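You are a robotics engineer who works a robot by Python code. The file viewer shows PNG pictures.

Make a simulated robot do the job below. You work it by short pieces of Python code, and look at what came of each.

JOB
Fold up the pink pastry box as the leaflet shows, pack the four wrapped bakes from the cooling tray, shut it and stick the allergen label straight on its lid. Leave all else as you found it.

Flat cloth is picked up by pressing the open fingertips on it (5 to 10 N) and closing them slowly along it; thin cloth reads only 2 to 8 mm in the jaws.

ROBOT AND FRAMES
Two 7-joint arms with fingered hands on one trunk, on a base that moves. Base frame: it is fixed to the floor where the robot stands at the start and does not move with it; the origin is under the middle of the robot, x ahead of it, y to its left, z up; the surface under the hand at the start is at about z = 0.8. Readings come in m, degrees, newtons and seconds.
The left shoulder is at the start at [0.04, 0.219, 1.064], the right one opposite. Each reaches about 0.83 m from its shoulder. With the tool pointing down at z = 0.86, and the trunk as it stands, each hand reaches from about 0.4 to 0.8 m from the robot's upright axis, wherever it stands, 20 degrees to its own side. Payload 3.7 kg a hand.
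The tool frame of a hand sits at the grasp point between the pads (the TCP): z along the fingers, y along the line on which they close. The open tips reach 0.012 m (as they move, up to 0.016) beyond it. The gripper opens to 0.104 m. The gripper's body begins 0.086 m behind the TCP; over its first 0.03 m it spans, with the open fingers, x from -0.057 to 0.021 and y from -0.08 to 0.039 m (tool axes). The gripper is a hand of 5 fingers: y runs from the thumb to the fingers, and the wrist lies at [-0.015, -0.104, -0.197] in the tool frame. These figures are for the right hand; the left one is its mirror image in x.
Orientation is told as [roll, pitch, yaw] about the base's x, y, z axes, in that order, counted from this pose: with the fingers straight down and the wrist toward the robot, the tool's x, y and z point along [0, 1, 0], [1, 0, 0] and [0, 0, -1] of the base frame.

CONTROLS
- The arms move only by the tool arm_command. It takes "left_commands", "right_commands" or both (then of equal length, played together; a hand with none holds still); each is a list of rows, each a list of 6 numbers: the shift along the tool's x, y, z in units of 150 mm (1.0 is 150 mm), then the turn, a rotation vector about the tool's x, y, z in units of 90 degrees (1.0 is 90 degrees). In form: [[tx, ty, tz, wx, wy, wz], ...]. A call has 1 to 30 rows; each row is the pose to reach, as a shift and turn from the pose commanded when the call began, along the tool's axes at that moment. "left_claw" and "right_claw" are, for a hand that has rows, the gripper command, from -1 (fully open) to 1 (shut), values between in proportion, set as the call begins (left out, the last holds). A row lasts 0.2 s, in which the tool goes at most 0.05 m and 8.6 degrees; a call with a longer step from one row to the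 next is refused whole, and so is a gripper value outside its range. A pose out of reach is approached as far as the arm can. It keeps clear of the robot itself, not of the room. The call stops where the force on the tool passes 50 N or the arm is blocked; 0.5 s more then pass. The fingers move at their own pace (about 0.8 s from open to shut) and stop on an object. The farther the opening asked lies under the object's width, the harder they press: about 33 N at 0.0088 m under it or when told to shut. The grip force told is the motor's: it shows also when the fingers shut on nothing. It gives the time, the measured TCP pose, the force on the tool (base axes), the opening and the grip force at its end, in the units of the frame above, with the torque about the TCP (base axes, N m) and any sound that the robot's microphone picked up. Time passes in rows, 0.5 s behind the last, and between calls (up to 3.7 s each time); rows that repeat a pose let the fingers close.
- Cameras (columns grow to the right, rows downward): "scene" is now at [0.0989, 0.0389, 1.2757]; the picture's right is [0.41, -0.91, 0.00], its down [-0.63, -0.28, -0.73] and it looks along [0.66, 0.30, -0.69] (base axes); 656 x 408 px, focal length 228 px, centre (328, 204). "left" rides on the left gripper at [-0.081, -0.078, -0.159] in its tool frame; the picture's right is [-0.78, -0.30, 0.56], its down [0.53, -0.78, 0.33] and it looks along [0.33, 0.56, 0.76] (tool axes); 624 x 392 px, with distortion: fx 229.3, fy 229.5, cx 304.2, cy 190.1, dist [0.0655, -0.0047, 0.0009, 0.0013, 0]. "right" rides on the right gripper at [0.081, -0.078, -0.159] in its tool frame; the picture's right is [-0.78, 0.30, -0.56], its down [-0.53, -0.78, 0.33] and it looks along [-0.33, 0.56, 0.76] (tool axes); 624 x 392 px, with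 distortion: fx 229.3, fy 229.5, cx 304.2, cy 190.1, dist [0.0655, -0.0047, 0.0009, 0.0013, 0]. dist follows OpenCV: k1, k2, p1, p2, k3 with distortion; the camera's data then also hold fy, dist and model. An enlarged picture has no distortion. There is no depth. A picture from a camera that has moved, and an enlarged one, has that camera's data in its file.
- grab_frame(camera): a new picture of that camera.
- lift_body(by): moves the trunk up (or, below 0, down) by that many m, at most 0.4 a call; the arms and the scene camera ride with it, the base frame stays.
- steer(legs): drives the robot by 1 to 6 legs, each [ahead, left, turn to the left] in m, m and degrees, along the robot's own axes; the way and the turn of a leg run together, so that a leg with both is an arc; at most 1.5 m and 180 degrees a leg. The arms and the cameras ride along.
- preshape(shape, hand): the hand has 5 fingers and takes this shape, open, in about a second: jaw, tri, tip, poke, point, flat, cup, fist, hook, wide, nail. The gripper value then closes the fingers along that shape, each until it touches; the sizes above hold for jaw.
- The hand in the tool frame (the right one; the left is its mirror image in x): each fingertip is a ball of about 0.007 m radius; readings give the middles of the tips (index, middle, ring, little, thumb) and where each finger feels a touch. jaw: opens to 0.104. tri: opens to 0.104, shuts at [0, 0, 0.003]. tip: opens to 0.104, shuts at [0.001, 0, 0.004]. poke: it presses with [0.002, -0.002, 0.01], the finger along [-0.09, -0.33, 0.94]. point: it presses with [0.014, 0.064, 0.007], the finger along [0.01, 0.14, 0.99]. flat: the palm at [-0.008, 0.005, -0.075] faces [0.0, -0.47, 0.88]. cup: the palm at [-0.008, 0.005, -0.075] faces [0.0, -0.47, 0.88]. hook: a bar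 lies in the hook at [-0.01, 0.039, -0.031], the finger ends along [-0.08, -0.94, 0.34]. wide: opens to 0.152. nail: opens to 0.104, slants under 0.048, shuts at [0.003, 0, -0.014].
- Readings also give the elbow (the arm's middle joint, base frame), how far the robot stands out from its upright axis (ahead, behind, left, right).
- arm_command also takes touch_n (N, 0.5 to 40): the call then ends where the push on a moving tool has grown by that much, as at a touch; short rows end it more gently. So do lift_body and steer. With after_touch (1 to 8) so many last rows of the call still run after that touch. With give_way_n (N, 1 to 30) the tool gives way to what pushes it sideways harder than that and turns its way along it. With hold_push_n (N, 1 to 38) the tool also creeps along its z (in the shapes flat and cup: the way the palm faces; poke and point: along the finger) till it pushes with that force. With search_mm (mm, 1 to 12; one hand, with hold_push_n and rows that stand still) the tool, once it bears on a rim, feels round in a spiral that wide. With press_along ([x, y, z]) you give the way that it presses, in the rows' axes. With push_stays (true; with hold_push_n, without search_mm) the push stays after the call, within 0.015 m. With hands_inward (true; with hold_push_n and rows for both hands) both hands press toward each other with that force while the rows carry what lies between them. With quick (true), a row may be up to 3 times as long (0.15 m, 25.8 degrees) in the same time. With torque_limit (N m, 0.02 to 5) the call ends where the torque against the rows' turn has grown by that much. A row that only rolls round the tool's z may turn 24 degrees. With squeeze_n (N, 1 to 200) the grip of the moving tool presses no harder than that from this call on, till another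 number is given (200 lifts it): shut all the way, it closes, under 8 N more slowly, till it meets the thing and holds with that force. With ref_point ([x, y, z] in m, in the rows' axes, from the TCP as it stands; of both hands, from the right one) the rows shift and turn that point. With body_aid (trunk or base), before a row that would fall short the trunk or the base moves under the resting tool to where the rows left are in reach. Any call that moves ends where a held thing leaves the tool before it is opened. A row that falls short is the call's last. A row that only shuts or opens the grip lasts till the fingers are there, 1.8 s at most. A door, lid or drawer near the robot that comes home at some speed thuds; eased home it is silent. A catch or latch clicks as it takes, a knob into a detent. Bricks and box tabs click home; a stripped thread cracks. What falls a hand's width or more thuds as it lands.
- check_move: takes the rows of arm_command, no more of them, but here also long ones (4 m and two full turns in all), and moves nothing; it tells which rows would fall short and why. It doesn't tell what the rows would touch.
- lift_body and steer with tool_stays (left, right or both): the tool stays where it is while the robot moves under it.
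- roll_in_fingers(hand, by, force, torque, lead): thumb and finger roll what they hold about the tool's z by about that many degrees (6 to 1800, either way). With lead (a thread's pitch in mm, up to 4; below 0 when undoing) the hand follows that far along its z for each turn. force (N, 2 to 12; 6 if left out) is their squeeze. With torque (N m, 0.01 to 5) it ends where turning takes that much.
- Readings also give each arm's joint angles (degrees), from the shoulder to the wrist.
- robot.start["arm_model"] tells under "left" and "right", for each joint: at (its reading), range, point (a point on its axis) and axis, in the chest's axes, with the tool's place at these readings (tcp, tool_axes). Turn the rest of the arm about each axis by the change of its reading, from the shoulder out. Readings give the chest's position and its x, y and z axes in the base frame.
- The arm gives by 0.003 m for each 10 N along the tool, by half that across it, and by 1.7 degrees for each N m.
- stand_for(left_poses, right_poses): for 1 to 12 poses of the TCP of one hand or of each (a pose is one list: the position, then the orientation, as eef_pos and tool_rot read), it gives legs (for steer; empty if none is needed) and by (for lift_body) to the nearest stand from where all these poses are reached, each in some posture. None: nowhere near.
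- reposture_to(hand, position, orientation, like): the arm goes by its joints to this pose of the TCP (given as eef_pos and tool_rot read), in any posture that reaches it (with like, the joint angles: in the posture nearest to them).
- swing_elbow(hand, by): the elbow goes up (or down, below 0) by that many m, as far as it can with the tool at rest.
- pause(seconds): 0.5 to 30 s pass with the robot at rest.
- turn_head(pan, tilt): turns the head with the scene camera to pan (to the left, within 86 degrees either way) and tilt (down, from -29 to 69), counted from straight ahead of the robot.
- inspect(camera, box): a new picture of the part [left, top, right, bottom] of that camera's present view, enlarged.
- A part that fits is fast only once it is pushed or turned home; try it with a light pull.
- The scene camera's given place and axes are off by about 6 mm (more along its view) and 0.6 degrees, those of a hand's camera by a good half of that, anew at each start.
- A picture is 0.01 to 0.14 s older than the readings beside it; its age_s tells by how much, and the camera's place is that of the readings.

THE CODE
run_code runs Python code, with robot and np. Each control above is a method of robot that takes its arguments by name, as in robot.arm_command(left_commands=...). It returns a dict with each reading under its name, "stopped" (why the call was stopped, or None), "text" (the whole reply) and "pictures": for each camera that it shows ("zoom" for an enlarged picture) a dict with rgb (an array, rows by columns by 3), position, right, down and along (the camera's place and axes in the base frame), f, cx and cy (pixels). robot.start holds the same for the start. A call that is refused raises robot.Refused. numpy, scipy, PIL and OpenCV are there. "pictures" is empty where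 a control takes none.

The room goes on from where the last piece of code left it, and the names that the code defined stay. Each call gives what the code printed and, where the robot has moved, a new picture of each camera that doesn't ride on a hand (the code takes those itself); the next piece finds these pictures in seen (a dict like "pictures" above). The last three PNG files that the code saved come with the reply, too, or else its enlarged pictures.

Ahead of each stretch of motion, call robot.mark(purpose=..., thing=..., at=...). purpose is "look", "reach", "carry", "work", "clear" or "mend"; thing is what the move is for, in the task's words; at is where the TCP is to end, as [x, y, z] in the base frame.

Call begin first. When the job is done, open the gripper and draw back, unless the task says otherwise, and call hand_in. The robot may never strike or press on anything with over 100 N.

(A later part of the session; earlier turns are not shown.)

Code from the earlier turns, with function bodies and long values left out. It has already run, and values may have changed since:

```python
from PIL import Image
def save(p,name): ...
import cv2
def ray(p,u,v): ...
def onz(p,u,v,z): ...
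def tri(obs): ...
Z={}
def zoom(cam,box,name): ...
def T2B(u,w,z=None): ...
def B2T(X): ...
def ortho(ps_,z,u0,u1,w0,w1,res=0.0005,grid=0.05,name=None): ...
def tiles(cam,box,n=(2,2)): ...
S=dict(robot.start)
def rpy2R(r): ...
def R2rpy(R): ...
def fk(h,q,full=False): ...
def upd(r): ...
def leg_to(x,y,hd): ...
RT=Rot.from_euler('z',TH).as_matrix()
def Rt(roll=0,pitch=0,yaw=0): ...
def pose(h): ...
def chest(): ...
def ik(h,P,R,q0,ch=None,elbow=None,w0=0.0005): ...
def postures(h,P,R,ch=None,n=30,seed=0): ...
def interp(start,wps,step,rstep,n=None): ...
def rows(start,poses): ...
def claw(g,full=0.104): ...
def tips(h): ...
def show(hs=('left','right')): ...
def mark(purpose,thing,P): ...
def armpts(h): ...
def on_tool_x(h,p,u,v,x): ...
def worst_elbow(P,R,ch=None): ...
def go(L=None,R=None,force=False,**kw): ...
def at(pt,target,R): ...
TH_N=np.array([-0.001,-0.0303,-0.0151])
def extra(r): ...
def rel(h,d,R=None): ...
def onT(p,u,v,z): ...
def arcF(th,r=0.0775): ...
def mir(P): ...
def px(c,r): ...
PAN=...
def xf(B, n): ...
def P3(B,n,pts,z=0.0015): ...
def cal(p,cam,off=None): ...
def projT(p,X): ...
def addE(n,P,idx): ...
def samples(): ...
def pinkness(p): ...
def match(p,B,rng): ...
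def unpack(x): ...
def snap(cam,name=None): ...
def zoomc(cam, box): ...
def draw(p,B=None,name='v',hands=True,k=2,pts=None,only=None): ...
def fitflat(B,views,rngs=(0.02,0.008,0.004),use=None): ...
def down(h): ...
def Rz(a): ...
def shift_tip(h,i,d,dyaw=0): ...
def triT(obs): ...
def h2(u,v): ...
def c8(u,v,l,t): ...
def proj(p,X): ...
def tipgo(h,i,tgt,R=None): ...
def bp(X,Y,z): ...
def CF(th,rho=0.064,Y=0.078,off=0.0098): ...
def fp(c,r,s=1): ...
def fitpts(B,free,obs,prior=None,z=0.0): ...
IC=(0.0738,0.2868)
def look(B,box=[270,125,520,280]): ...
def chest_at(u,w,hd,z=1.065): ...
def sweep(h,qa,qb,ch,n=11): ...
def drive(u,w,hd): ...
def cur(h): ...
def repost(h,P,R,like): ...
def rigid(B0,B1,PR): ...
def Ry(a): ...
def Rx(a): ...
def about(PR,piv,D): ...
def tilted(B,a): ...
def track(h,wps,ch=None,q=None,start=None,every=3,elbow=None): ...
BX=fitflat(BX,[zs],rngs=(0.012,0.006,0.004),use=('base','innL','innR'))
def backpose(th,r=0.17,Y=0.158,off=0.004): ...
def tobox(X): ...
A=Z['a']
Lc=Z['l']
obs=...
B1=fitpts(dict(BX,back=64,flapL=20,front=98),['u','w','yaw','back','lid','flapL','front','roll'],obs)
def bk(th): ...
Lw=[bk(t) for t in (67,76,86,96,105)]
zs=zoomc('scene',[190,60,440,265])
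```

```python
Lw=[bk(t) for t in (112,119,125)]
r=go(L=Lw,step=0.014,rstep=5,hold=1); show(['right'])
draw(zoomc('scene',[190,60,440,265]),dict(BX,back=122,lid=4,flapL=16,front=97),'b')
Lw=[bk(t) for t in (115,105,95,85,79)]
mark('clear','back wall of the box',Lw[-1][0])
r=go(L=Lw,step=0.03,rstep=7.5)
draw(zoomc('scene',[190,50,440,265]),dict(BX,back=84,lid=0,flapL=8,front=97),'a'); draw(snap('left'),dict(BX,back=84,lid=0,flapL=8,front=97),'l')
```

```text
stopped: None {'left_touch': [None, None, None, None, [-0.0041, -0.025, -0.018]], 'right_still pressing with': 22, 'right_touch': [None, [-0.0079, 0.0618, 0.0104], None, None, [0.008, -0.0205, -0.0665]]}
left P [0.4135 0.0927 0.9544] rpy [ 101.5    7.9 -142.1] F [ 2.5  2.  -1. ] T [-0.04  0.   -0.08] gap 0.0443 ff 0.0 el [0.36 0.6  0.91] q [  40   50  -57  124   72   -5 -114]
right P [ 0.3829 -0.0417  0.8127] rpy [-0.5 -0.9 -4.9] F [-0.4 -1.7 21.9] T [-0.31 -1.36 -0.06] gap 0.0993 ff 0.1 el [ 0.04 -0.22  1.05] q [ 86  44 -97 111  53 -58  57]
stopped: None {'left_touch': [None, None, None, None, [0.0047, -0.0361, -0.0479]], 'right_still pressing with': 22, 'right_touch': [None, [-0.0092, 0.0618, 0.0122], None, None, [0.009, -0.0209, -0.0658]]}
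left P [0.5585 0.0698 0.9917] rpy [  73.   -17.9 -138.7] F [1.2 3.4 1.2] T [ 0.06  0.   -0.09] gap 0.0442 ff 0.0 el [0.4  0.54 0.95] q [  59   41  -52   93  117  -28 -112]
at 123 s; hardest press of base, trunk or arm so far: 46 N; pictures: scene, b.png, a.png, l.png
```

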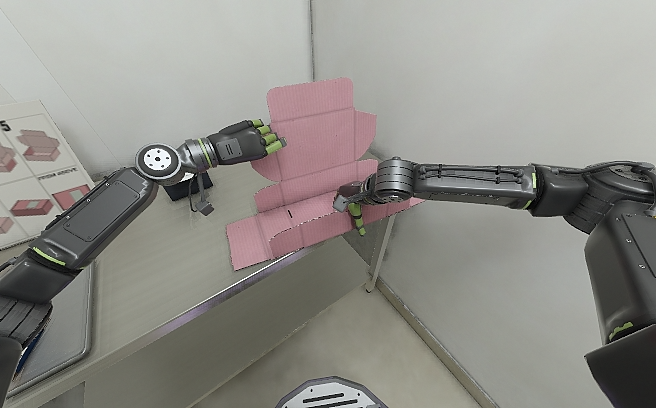

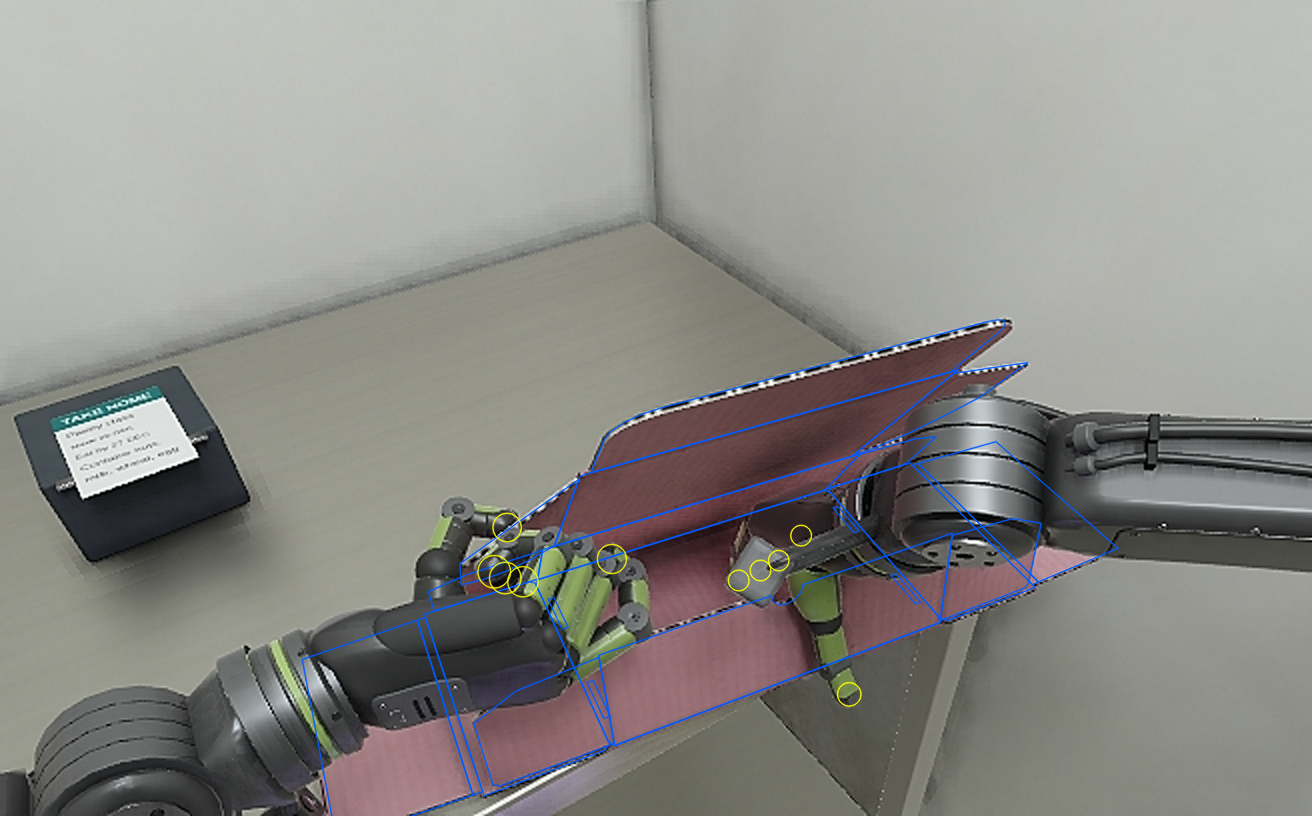

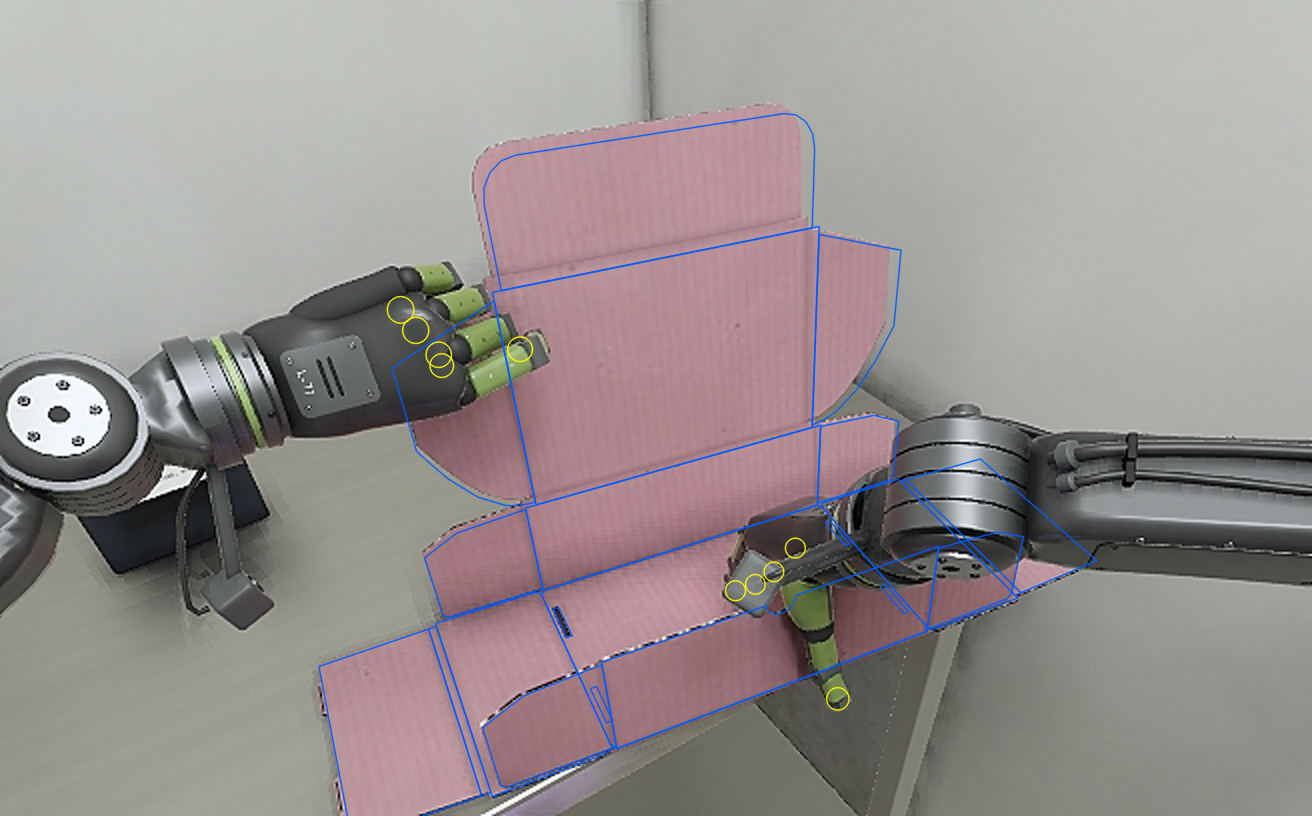

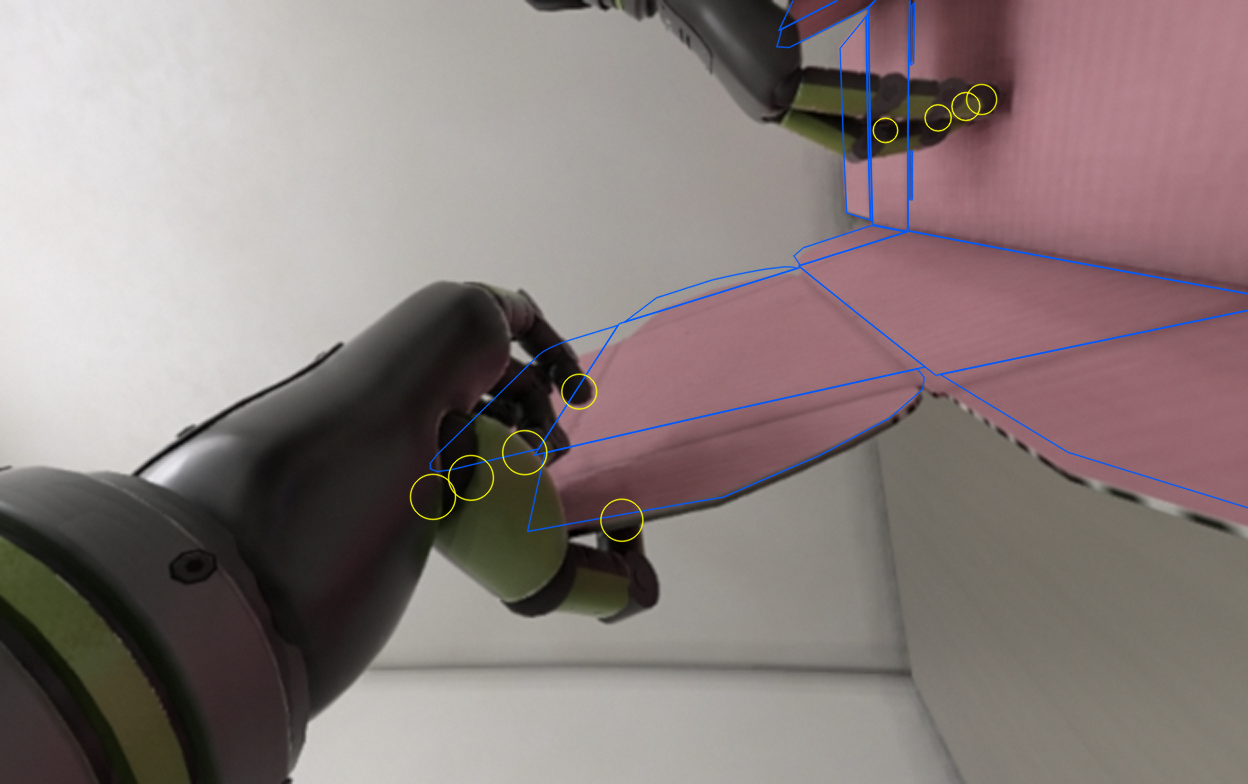

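```python
ey=Rz(BX['yaw'])@np.array([0,1.,0]); ex=Rz(BX['yaw'])@np.array([1.,0,0])
P,R=cur('left'); Lw=[(P+0.02*ey,R),(P+0.10*ey-0.01*ex,R)]
mark('clear','back wall of the box',Lw[-1][0])
r=go(L=Lw,step=0.025)
B1=dict(BX,back=82,lid=0,flapL=8,front=97)
draw(zoomc('scene',[190,50,440,265]),B1,'a'); draw(snap('left'),B1,'l')
```

```text
stopped: None {'right_still pressing with': 22, 'right_touch': [None, [-0.0084, 0.0622, 0.0109], None, None, [0.0092, -0.0213, -0.0658]]}
left P [0.5654 0.1685 0.992 ] rpy [  73.3  -17.9 -138.7] F [-0.1 -0.1  0.7] T [-0.   -0.01 -0.03] gap 0.0442 ff 0.0 el [0.37 0.62 0.95] q [  48   54  -39   99  128  -36 -121]
at 126 s; hardest press of base, trunk or arm so far: 46 N; pictures: scene, a.png, l.png
```

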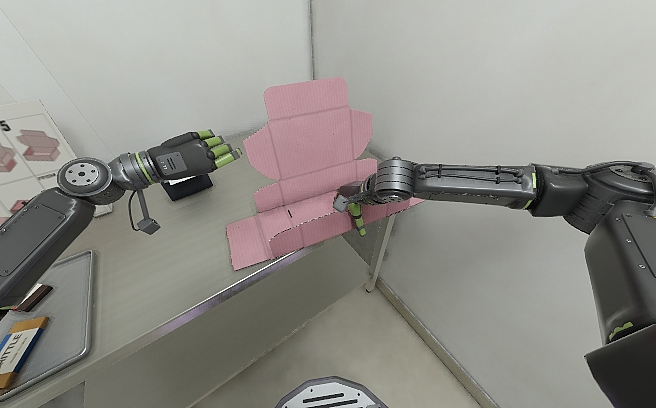

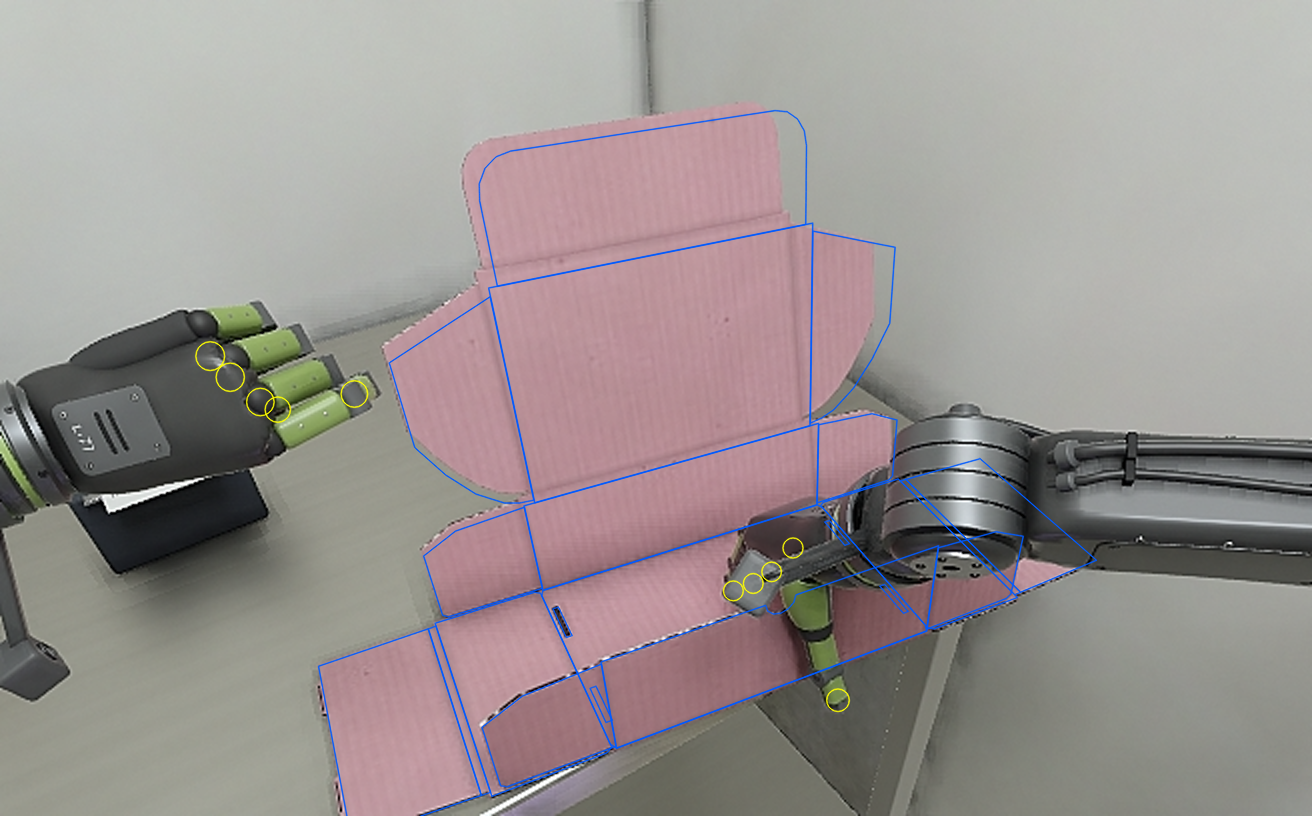

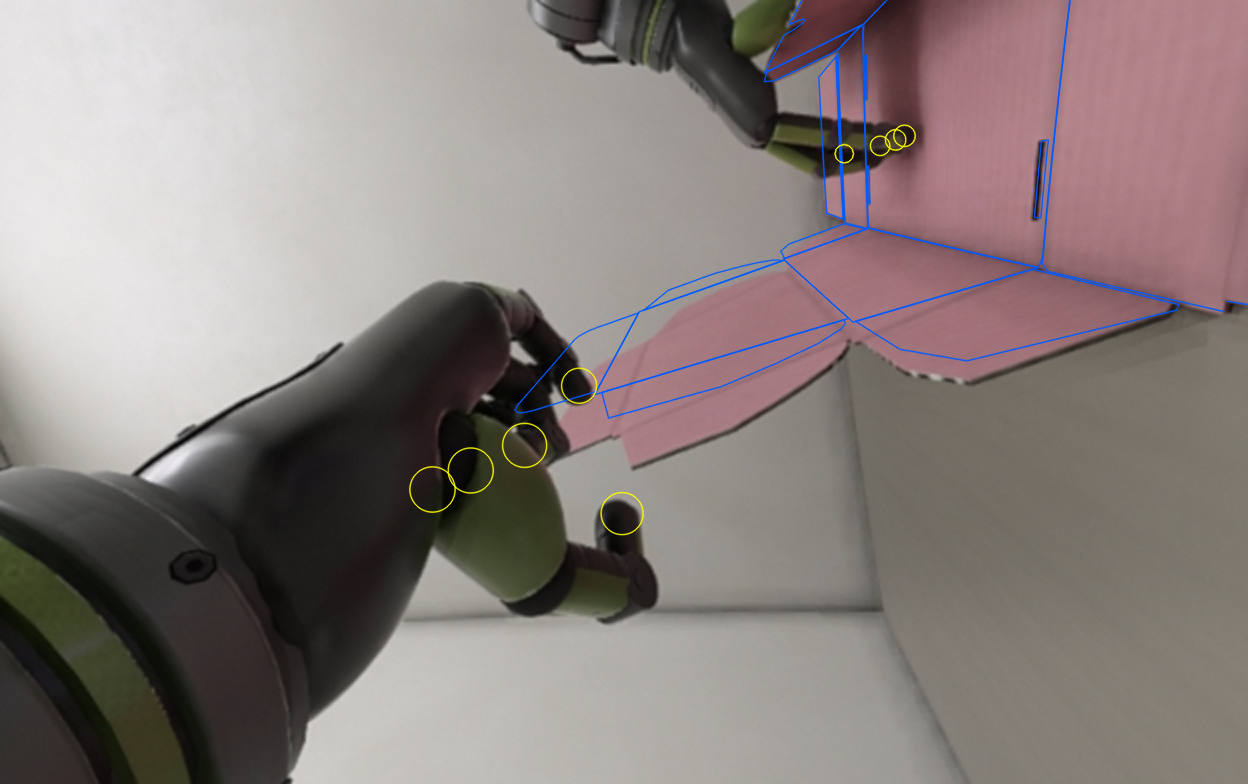

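```python
A=Z['a']; Lc=Z['l']
obs=[(A,'flapR',fp(996,296,-1),(874,240)),(A,'lid',(0.3096,-0.113),(789,212)),(A,'lid',(0.3096,0.113),(476,270)),(A,'flapL',fp(996,296),(383,347)),(A,'earBL',fp(1020,537),(421,547)),
(Lc,'earBL',fp(977,516),(905,373)),(Lc,'earBL',fp(1020,537),(972,381)),(Lc,'lid',(0.156,0.113),(851,340)),(Lc,'lid',(0.156,-0.113),(788,273)),(Lc,'flapL',fp(996,392),(733,430)),(Lc,'flapL',fp(996,296),(632,467)),(Lc,'lid',(0.3096,0.113),(614,437))]
B1=fitpts(dict(BX,back=76,lid=0,flapL=8,front=97),['back','lid','flapL'],obs)
BX.update(back=B1['back'],lid=B1['lid'],flapL=B1['flapL'])
```

```text
{'back': 72.9, 'lid': 1.3, 'flapL': 7.3} [0.9 1.7 3.1 0.5 1.2 1.2 1.  2.4 1.  2.1 0.5 1. ]
at 126 s; hardest press of base, trunk or arm so far: 46 N; pictures: none, as the robot has not moved
```

```python
BX['front']=87
Lw=[([0.55,0.30,1.03],Rz(-9)@Ry(-35)@Rt(0,-40,-85)),([0.52,0.40,1.07],Rt(0,-30,-90))]
Rq=Rt(0,0,BX['yaw']+4); g=bp(-0.0825,-0.02,0.853)
Rw=[(pose('right')[0]+[0,0,0.022],Rt(0,0,-5)),(g+0.012*ex+[0,0,0.002],Rq),(g,Rq)]
go(Lw,Rw,check=True); track('left',Lw,every=5)
mark('reach','front wall of the box',g)
r=go(Lw,Rw,rg=0.07)
r=go(R=[(g,Rq)],rg=0.0,hold=4,squeeze_n=16); print(S['right_fingertips'])
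zs=zoomc('scene',[190,50,440,265]); draw(zs,BX,'a')
```

```text
10 every row is in reach
left fingertips at the last pose, as now bent (base frame): [[0.383, 0.519, 1.097], [0.379, 0.565, 1.11], [0.392, 0.577, 1.116], [0.403, 0.584, 1.12], [0.367, 0.569, 1.069]]
right fingertips at the last pose, as now bent (base frame): [[0.397, 0.085, 0.841], [0.401, 0.068, 0.84], [0.404, 0.053, 0.844], [0.406, 0.037, 0.863], [0.279, 0.053, 0.847]]
[  47   56  -38  100  130  -37 -119] err 0.000 0.0 el [0.36 0.63 0.95] wr [0.533 0.4   1.035] cam [0.492 0.357 0.947]
[  47   69  -35  102  140  -42 -104] err 0.000 0.0 el [0.34 0.68 0.99] wr [0.531 0.467 1.073] cam [0.468 0.426 0.998]
[ 49  79 -35 100 146 -50 -88] err 0.000 0.0 el [0.31 0.71 1.03] wr [0.53  0.526 1.114] cam [0.45  0.485 1.058]
[ 57  83 -36  96 143 -63 -64] err 0.000 0.0 el [0.3  0.72 1.05] wr [0.531 0.566 1.163] cam [0.438 0.526 1.129]
[ 62  83 -36  92 140 -74 -51] err 0.000 0.0 el [0.31 0.72 1.06] wr [0.535 0.589 1.189] cam [0.439 0.547 1.169]
stopped: stopped in row 5 (right hand): the held thing left the tool; the commanded pose is now the measured one {'right_touch': [None, None, None, None, [0.0028, -0.026, -0.056]]}
left P [0.5568 0.2689 1.0228] rpy [  51.1  -31.4 -126.3] F [-0.4 -0.2  0.2] T [-0.01 -0.03 -0.08] gap 0.0442 ff 0.0 el [0.34 0.69 1.  ] q [ 48  71 -34 102 141 -44 -99]
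right P [ 0.3788 -0.0419  0.8232] rpy [-0.1  1.3 -4.9] F [-0.8  0.1  0.6] T [0.04 0.01 0.02] gap 0.0745 ff 11.0 el [ 0.04 -0.22  1.06] q [ 88  45 -96 111  58 -60  54]
stopped: None {'left_mean force': [0.16, 0.02, -0.15], 'right_mean force': [0.04, -0.21, 0.31], 'right_touch': [[0.0071, 0.0002, 0.0053], [-0.0101, -0.0007, 0.0045], [-0.0263, -0.0029, 0.0025], None, [0.0, -0.0038, 0.0011]]}
right P [ 0.3489 -0.0365  0.853 ] rpy [ 0.  -0.2 -5.3] F [-0.6  0.2 -1. ] T [0.01 0.01 0.01] gap 0.0018 ff 16.0 el [ 0.02 -0.23  1.07] q [ 90  49 -94 120  58 -64  57]
[[0.0054, 0.0055, 0.0038], [-0.0113, 0.0047, 0.0031], [-0.0272, 0.0031, 0.0013], [-0.0423, 0.0039, -0.0119], [0.0004, -0.01, 0.0031]]
at 130 s; hardest press of base, trunk or arm so far: 46 N; pictures: scene, a.png
```

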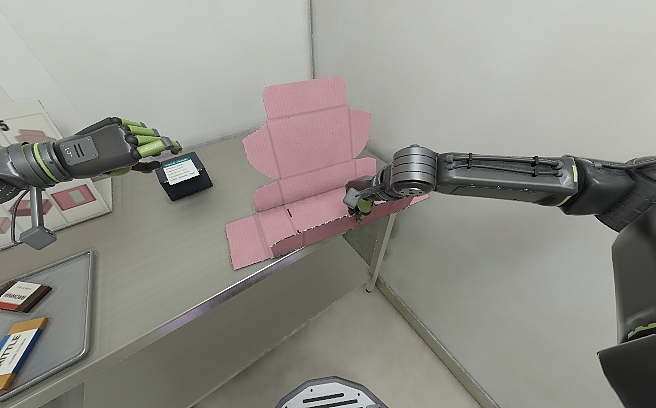

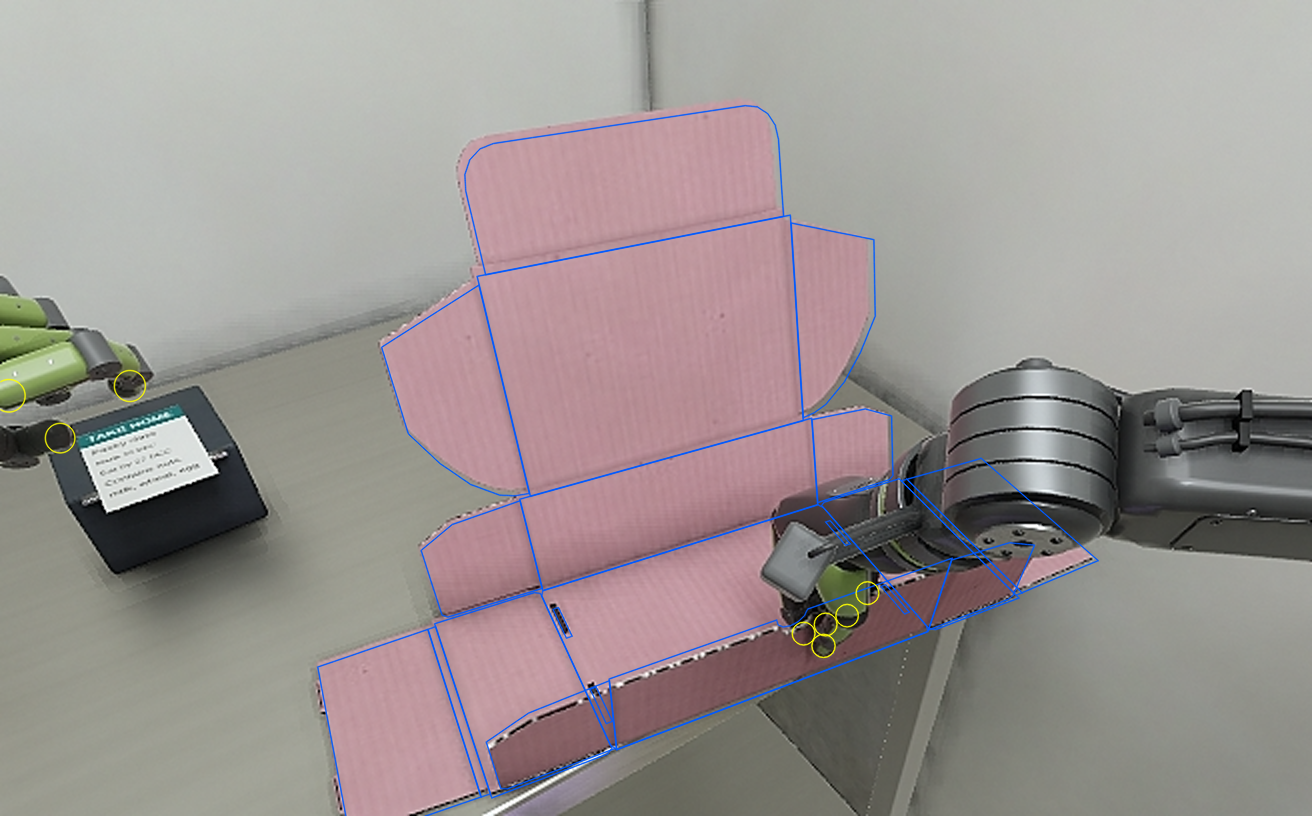

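```python
print({k:np.round(np.array(v),4).tolist() for k,v in PAN.items()})
show()
draw(snap('scene'),BX,'s'); draw(snap('left'),BX,'l'); draw(snap('right'),BX,'r')
```

```text
{'base': [[-0.0795, 0.1209], [-0.0743, 0.1233], [0.0743, 0.1233], [0.0795, 0.1209], [0.0795, -0.1209], [0.0743, -0.1233], [-0.0743, -0.1233], [-0.0795, -0.1209]], 'front': [[-0.0795, 0.1209], [-0.1565, 0.1209], [-0.1565, 0.0109], [-0.1511, 0.0094], [-0.1471, 0.0054], [-0.1456, 0.0], [-0.1471, -0.0054], [-0.1511, -0.0094], [-0.1565, -0.0109], [-0.1565, -0.1209], [-0.0795, -0.1209]], 'back': [[0.0795, 0.1209], [0.156, 0.1209], [0.156, -0.1209], [0.0795, -0.1209]], 'lid': [[0.156, 0.1129], [0.3096, 0.1129], [0.3096, -0.1129], [0.156, -0.1129]], 'tuck': [[0.3096, 0.1075], [0.3586, 0.1075], [0.3673, 0.1057], [0.3747, 0.1008], [0.3797, 0.0934], [0.3814, 0.0847], [0.3814, -0.0847], [0.3797, -0.0934], [0.3747, -0.1008], [0.3673, -0.1057], [0.3586, -0.1075], [0.3096, -0.1075]], 'earFL': [[-0.0815, 0.1208], [-0.0821, 0.1929], [-0.0851, 0.1964], [-0.1383, 0.1964], [-0.1512, 0.1699], [-0.1548, 0.1208]], 'earBL': [[0.0815, 0.1208], [0.0821, 0.1929], [0.0851, 0.1964], [0.1388, 0.1964], [0.1512, 0.171], [0.1548, 0.1208]], 'flapL': [[0.1583, 0.1131], [0.1601, 0.1238], [0.1642, 0.1344], [0.1784, 0.1521], [0.1991, 0.1681], [0.2245, 0.1823], [0.2812, 0.1823], [0.3043, 0.1131]], 'outL': [[-0.0802, 0.1273], [-0.0802, 0.2033], [0.0802, 0.2033], [0.0802, 0.1273], [0.0773, 0.1233], [-0.0773, 0.1233]], 'rimL': [[-0.0771, 0.2033], [-0.0768, 0.209], [0.0768, 0.209], [0.0771, 0.2033]], 'innL': [[-0.0768, 0.209], [-0.0738, 0.2868], [0.0738, 0.2868], [0.0768, 0.209]], 'earFR': [[-0.0815, -0.1208], [-0.0821, -0.1929], [-0.0851, -0.1964], [-0.1383, -0.1964], [-0.1512, -0.1699], [-0.1548, -0.1208]], 'earBR': [[0.0815, -0.1208],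 [0.0821, -0.1929], [0.0851, -0.1964], [0.1388, -0.1964], [0.1512, -0.171], [0.1548, -0.1208]], 'flapR': [[0.1583, -0.1131], [0.1601, -0.1238], [0.1642, -0.1344], [0.1784, -0.1521], [0.1991, -0.1681], [0.2245, -0.1823], [0.2812, -0.1823], [0.3043, -0.1131]], 'outR': [[-0.0802, -0.1273], [-0.0802, -0.2033], [0.0802, -0.2033], [0.0802, -0.1273], [0.0773, -0.1233], [-0.0773, -0.1233]], 'rimR': [[-0.0771, -0.2033], [-0.0768, -0.209], [0.0768, -0.209], [0.0771, -0.2033]], 'innR': [[-0.0768, -0.209], [-0.0738, -0.2868], [0.0738, -0.2868], [0.0768, -0.209]]}
left P [0.5548 0.2685 1.0232] rpy [  51.2  -31.6 -126.4] F [ 0.5 -1.   0.4] T [-0.01 -0.04  0.01] gap 0.0442 ff 0.0 el [0.34 0.69 1.  ] q [ 48  71 -34 102 141 -44 -99]
right P [ 0.3489 -0.0365  0.853 ] rpy [ 0.  -0.2 -5.3] F [-0.6  0.2 -1. ] T [0.01 0.01 0.01] gap 0.0018 ff 16.0 el [ 0.02 -0.23  1.07] q [ 90  49 -94 120  58 -64  57]
at 130 s; hardest press of base, trunk or arm so far: 46 N; pictures: s.png, l.png, r.png
```

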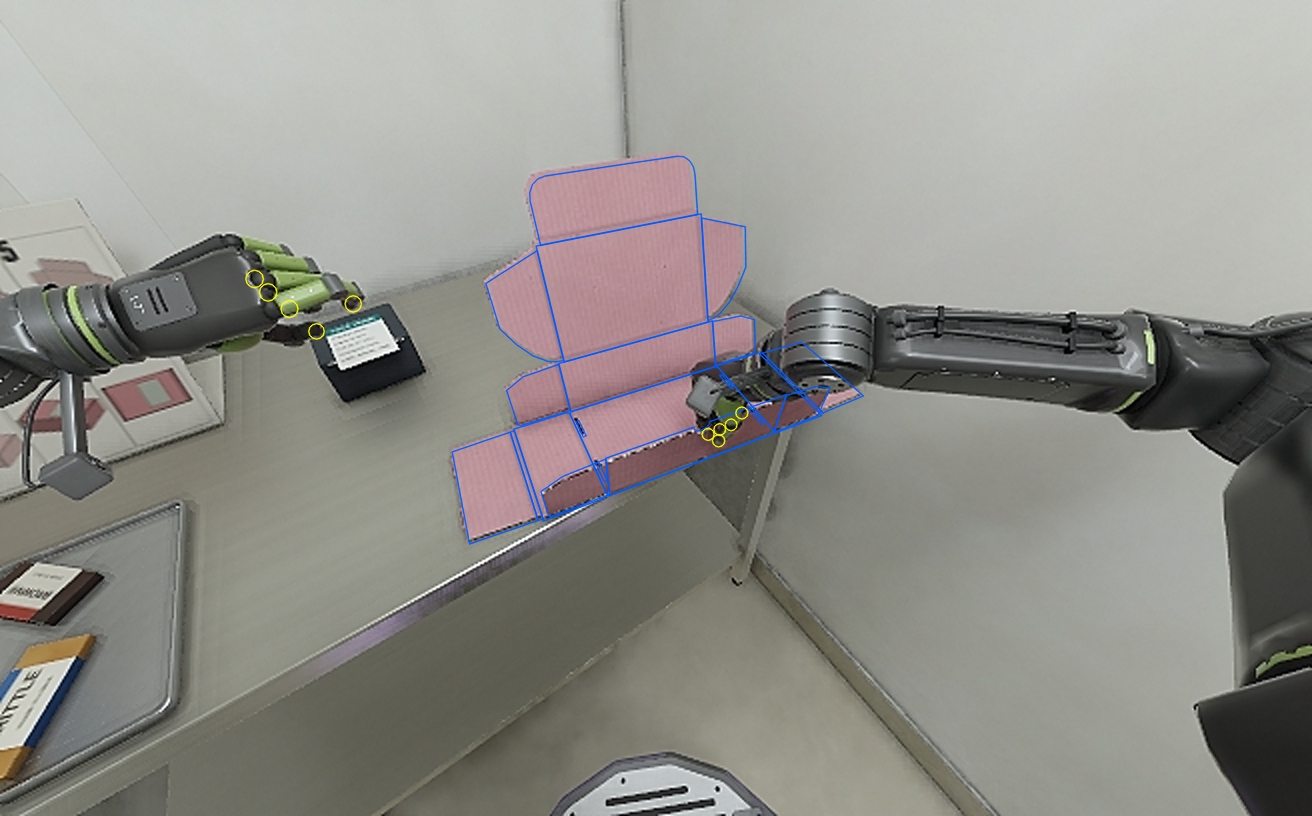

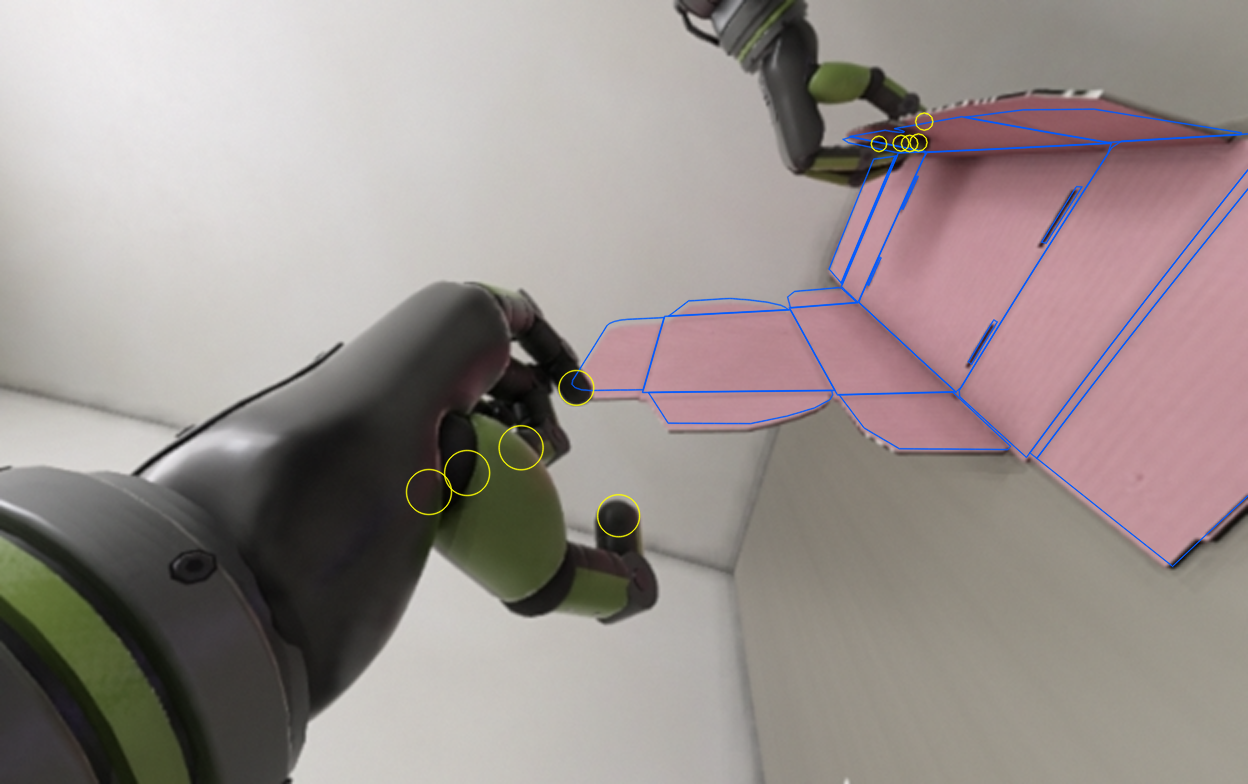

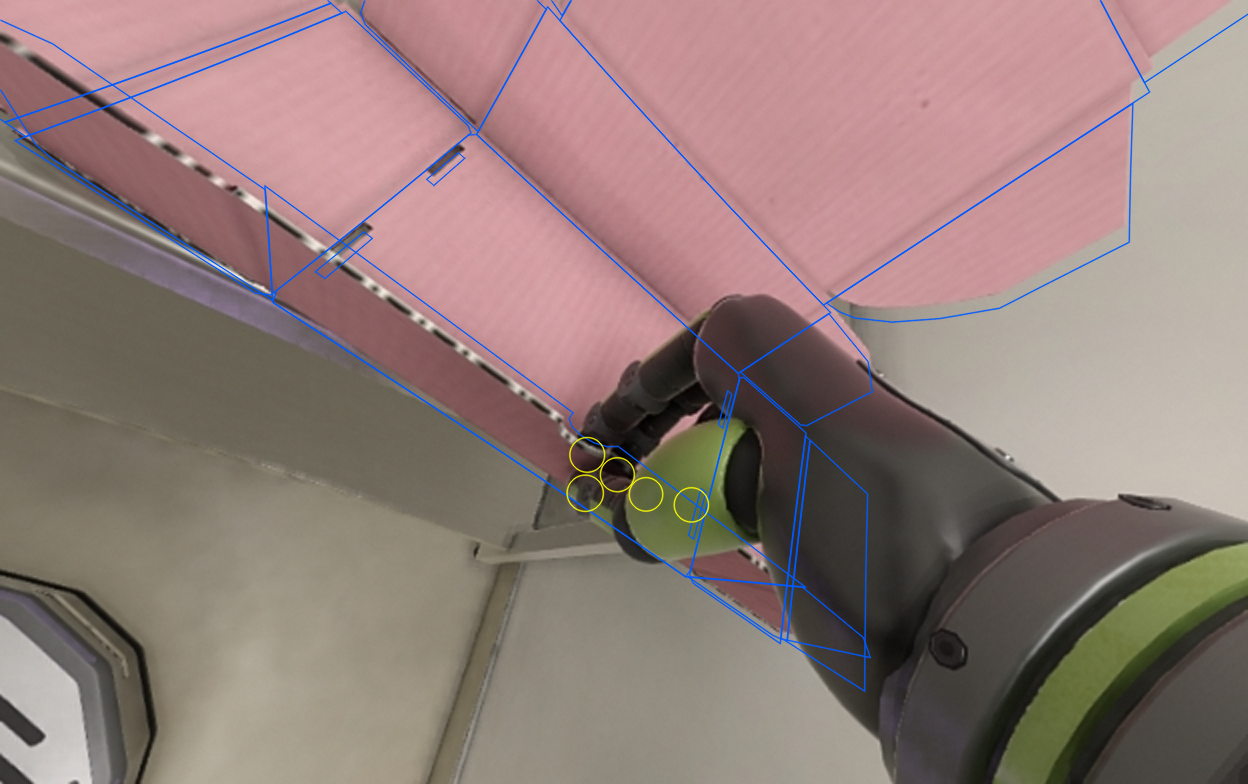

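```python
print(S['left_fingertips'],S['right_fingertips'])
JO=np.array([[0.006,0.059,0.003],[-0.011,0.059,0.004],[-0.028,0.06,0],[-0.043,0.057,-0.019],[0,-0.06,0.002]])
JS=np.array([[0.006,0.007,0.004],[-0.011,0.007,0.004],[-0.027,0.008,0],[-0.042,0.01,-0.012],[0,-0.008,0.003]])
def jawtips(h,gap):
    t=JS+(JO-JS)*gap/0.104; t=t.copy()
    if h=='left': t[:,0]*=-1
    return t
def elbow2(a,b,l1,l2,sgn):
    d=b[1:]-a[1:]; D=min(np.linalg.norm(d),l1+l2-1e-4); e=d/np.linalg.norm(d); x=(l1*l1-l2*l2+D*D)/(2*D); y=np.sqrt(max(l1*l1-x*x,0))
    p=a[1:]+x*e+sgn*y*np.array([e[1],-e[0]]); return np.array([(a[0]+b[0])/2,p[0],p[1]])
def handcaps(h,t):
    sx=1 if h=='right' else -1; t=np.array(t,float).copy(); t[:,0]*=sx; C=[]
    MCP=np.array([[0.011,0.025,-0.064],[-0.010,0.026,-0.063],[-0.029,0.023,-0.066],[-0.047,0.017,-0.072]])
    for i,n in enumerate(['index','middle','ring','little']):
        l=(0.043,0.042) if i<3 else (0.036,0.036)
        p=elbow2(MCP[i],t[i],*l,1); C+=[(n+'1',MCP[i],p,0.0095),(n+'2',p,t[i],0.0078)]
    tb=np.array([0.004,-0.035,-0.095]); tm=np.array([0.002,-0.045+0.25*(t[4,1]+0.034),-0.055]); p=elbow2(tm,t[4],0.034,0.031,-1)
    C+=[('thenar',tb,tm,0.018),('thumb1',tm,p,0.010),('thumb2',p,t[4],0.008)]
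    for x in (0.004,-0.018,-0.04): C.append(('palm',np.array([x,0.017,-0.072]),np.array([-0.015+(x+0.018)*0.5,-0.045,-0.12]),0.018))
    C+=[('cuff',np.array([-0.015,-0.06,-0.14]),np.array([-0.015,-0.104,-0.197]),0.04),('cam',np.array([0.09,-0.083,-0.168]),np.array([0.09,-0.083,-0.168]),0.028),('rod',np.array([0.081,-0.09,-0.175]),np.array([0,-0.075,-0.16]),0.008)]
    return [(n,a*[sx,1,1],b*[sx,1,1],r) for n,a,b,r in C]
def drawhand(p,h,name,k=2):
    im=cv2.resize(p['rgb'],None,fx=k,fy=k,interpolation=cv2.INTER_CUBIC); P,R=pose(h)
    for n,a,b,r in handcaps(h,S[h+'_fingertips']):
        uu=[]
        for X in (P+R@a,P+R@b):
            d=(RT@X-p['position'])@p['along']; uv=(projT(p,X)[0]+0.5)*k-0.5; uu.append(tuple(np.int32(uv)))
            if d>0.02: cv2.circle(im,uu[-1],int(r*p['f']/d*k),(255,255,0),1,cv2.LINE_AA)
        cv2.line(im,uu[0],uu[1],(255,0,0),1,cv2.LINE_AA)
    Image.fromarray(im).save(name+'.png')
drawhand(zoomc('left',[320,0,500,112]),'right','a')
drawhand(zoomc('scene',[0,100,230,260]),'left','b')
drawhand(snap('right'),'right','c')
```

```text
[[-0.0008, 0.0289, -0.0135], [0.0083, -0.0042, -0.0471], [0.0246, -0.0069, -0.0565], [0.0371, -0.0082, -0.0616], [-0.0017, -0.0296, -0.0149]] [[0.0054, 0.0055, 0.0038], [-0.0113, 0.0047, 0.0031], [-0.0272, 0.0031, 0.0013], [-0.0423, 0.0039, -0.0119], [0.0004, -0.01, 0.0031]]
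at 130 s; hardest press of base, trunk or arm so far: 46 N; pictures: a.png, b.png, c.png
```

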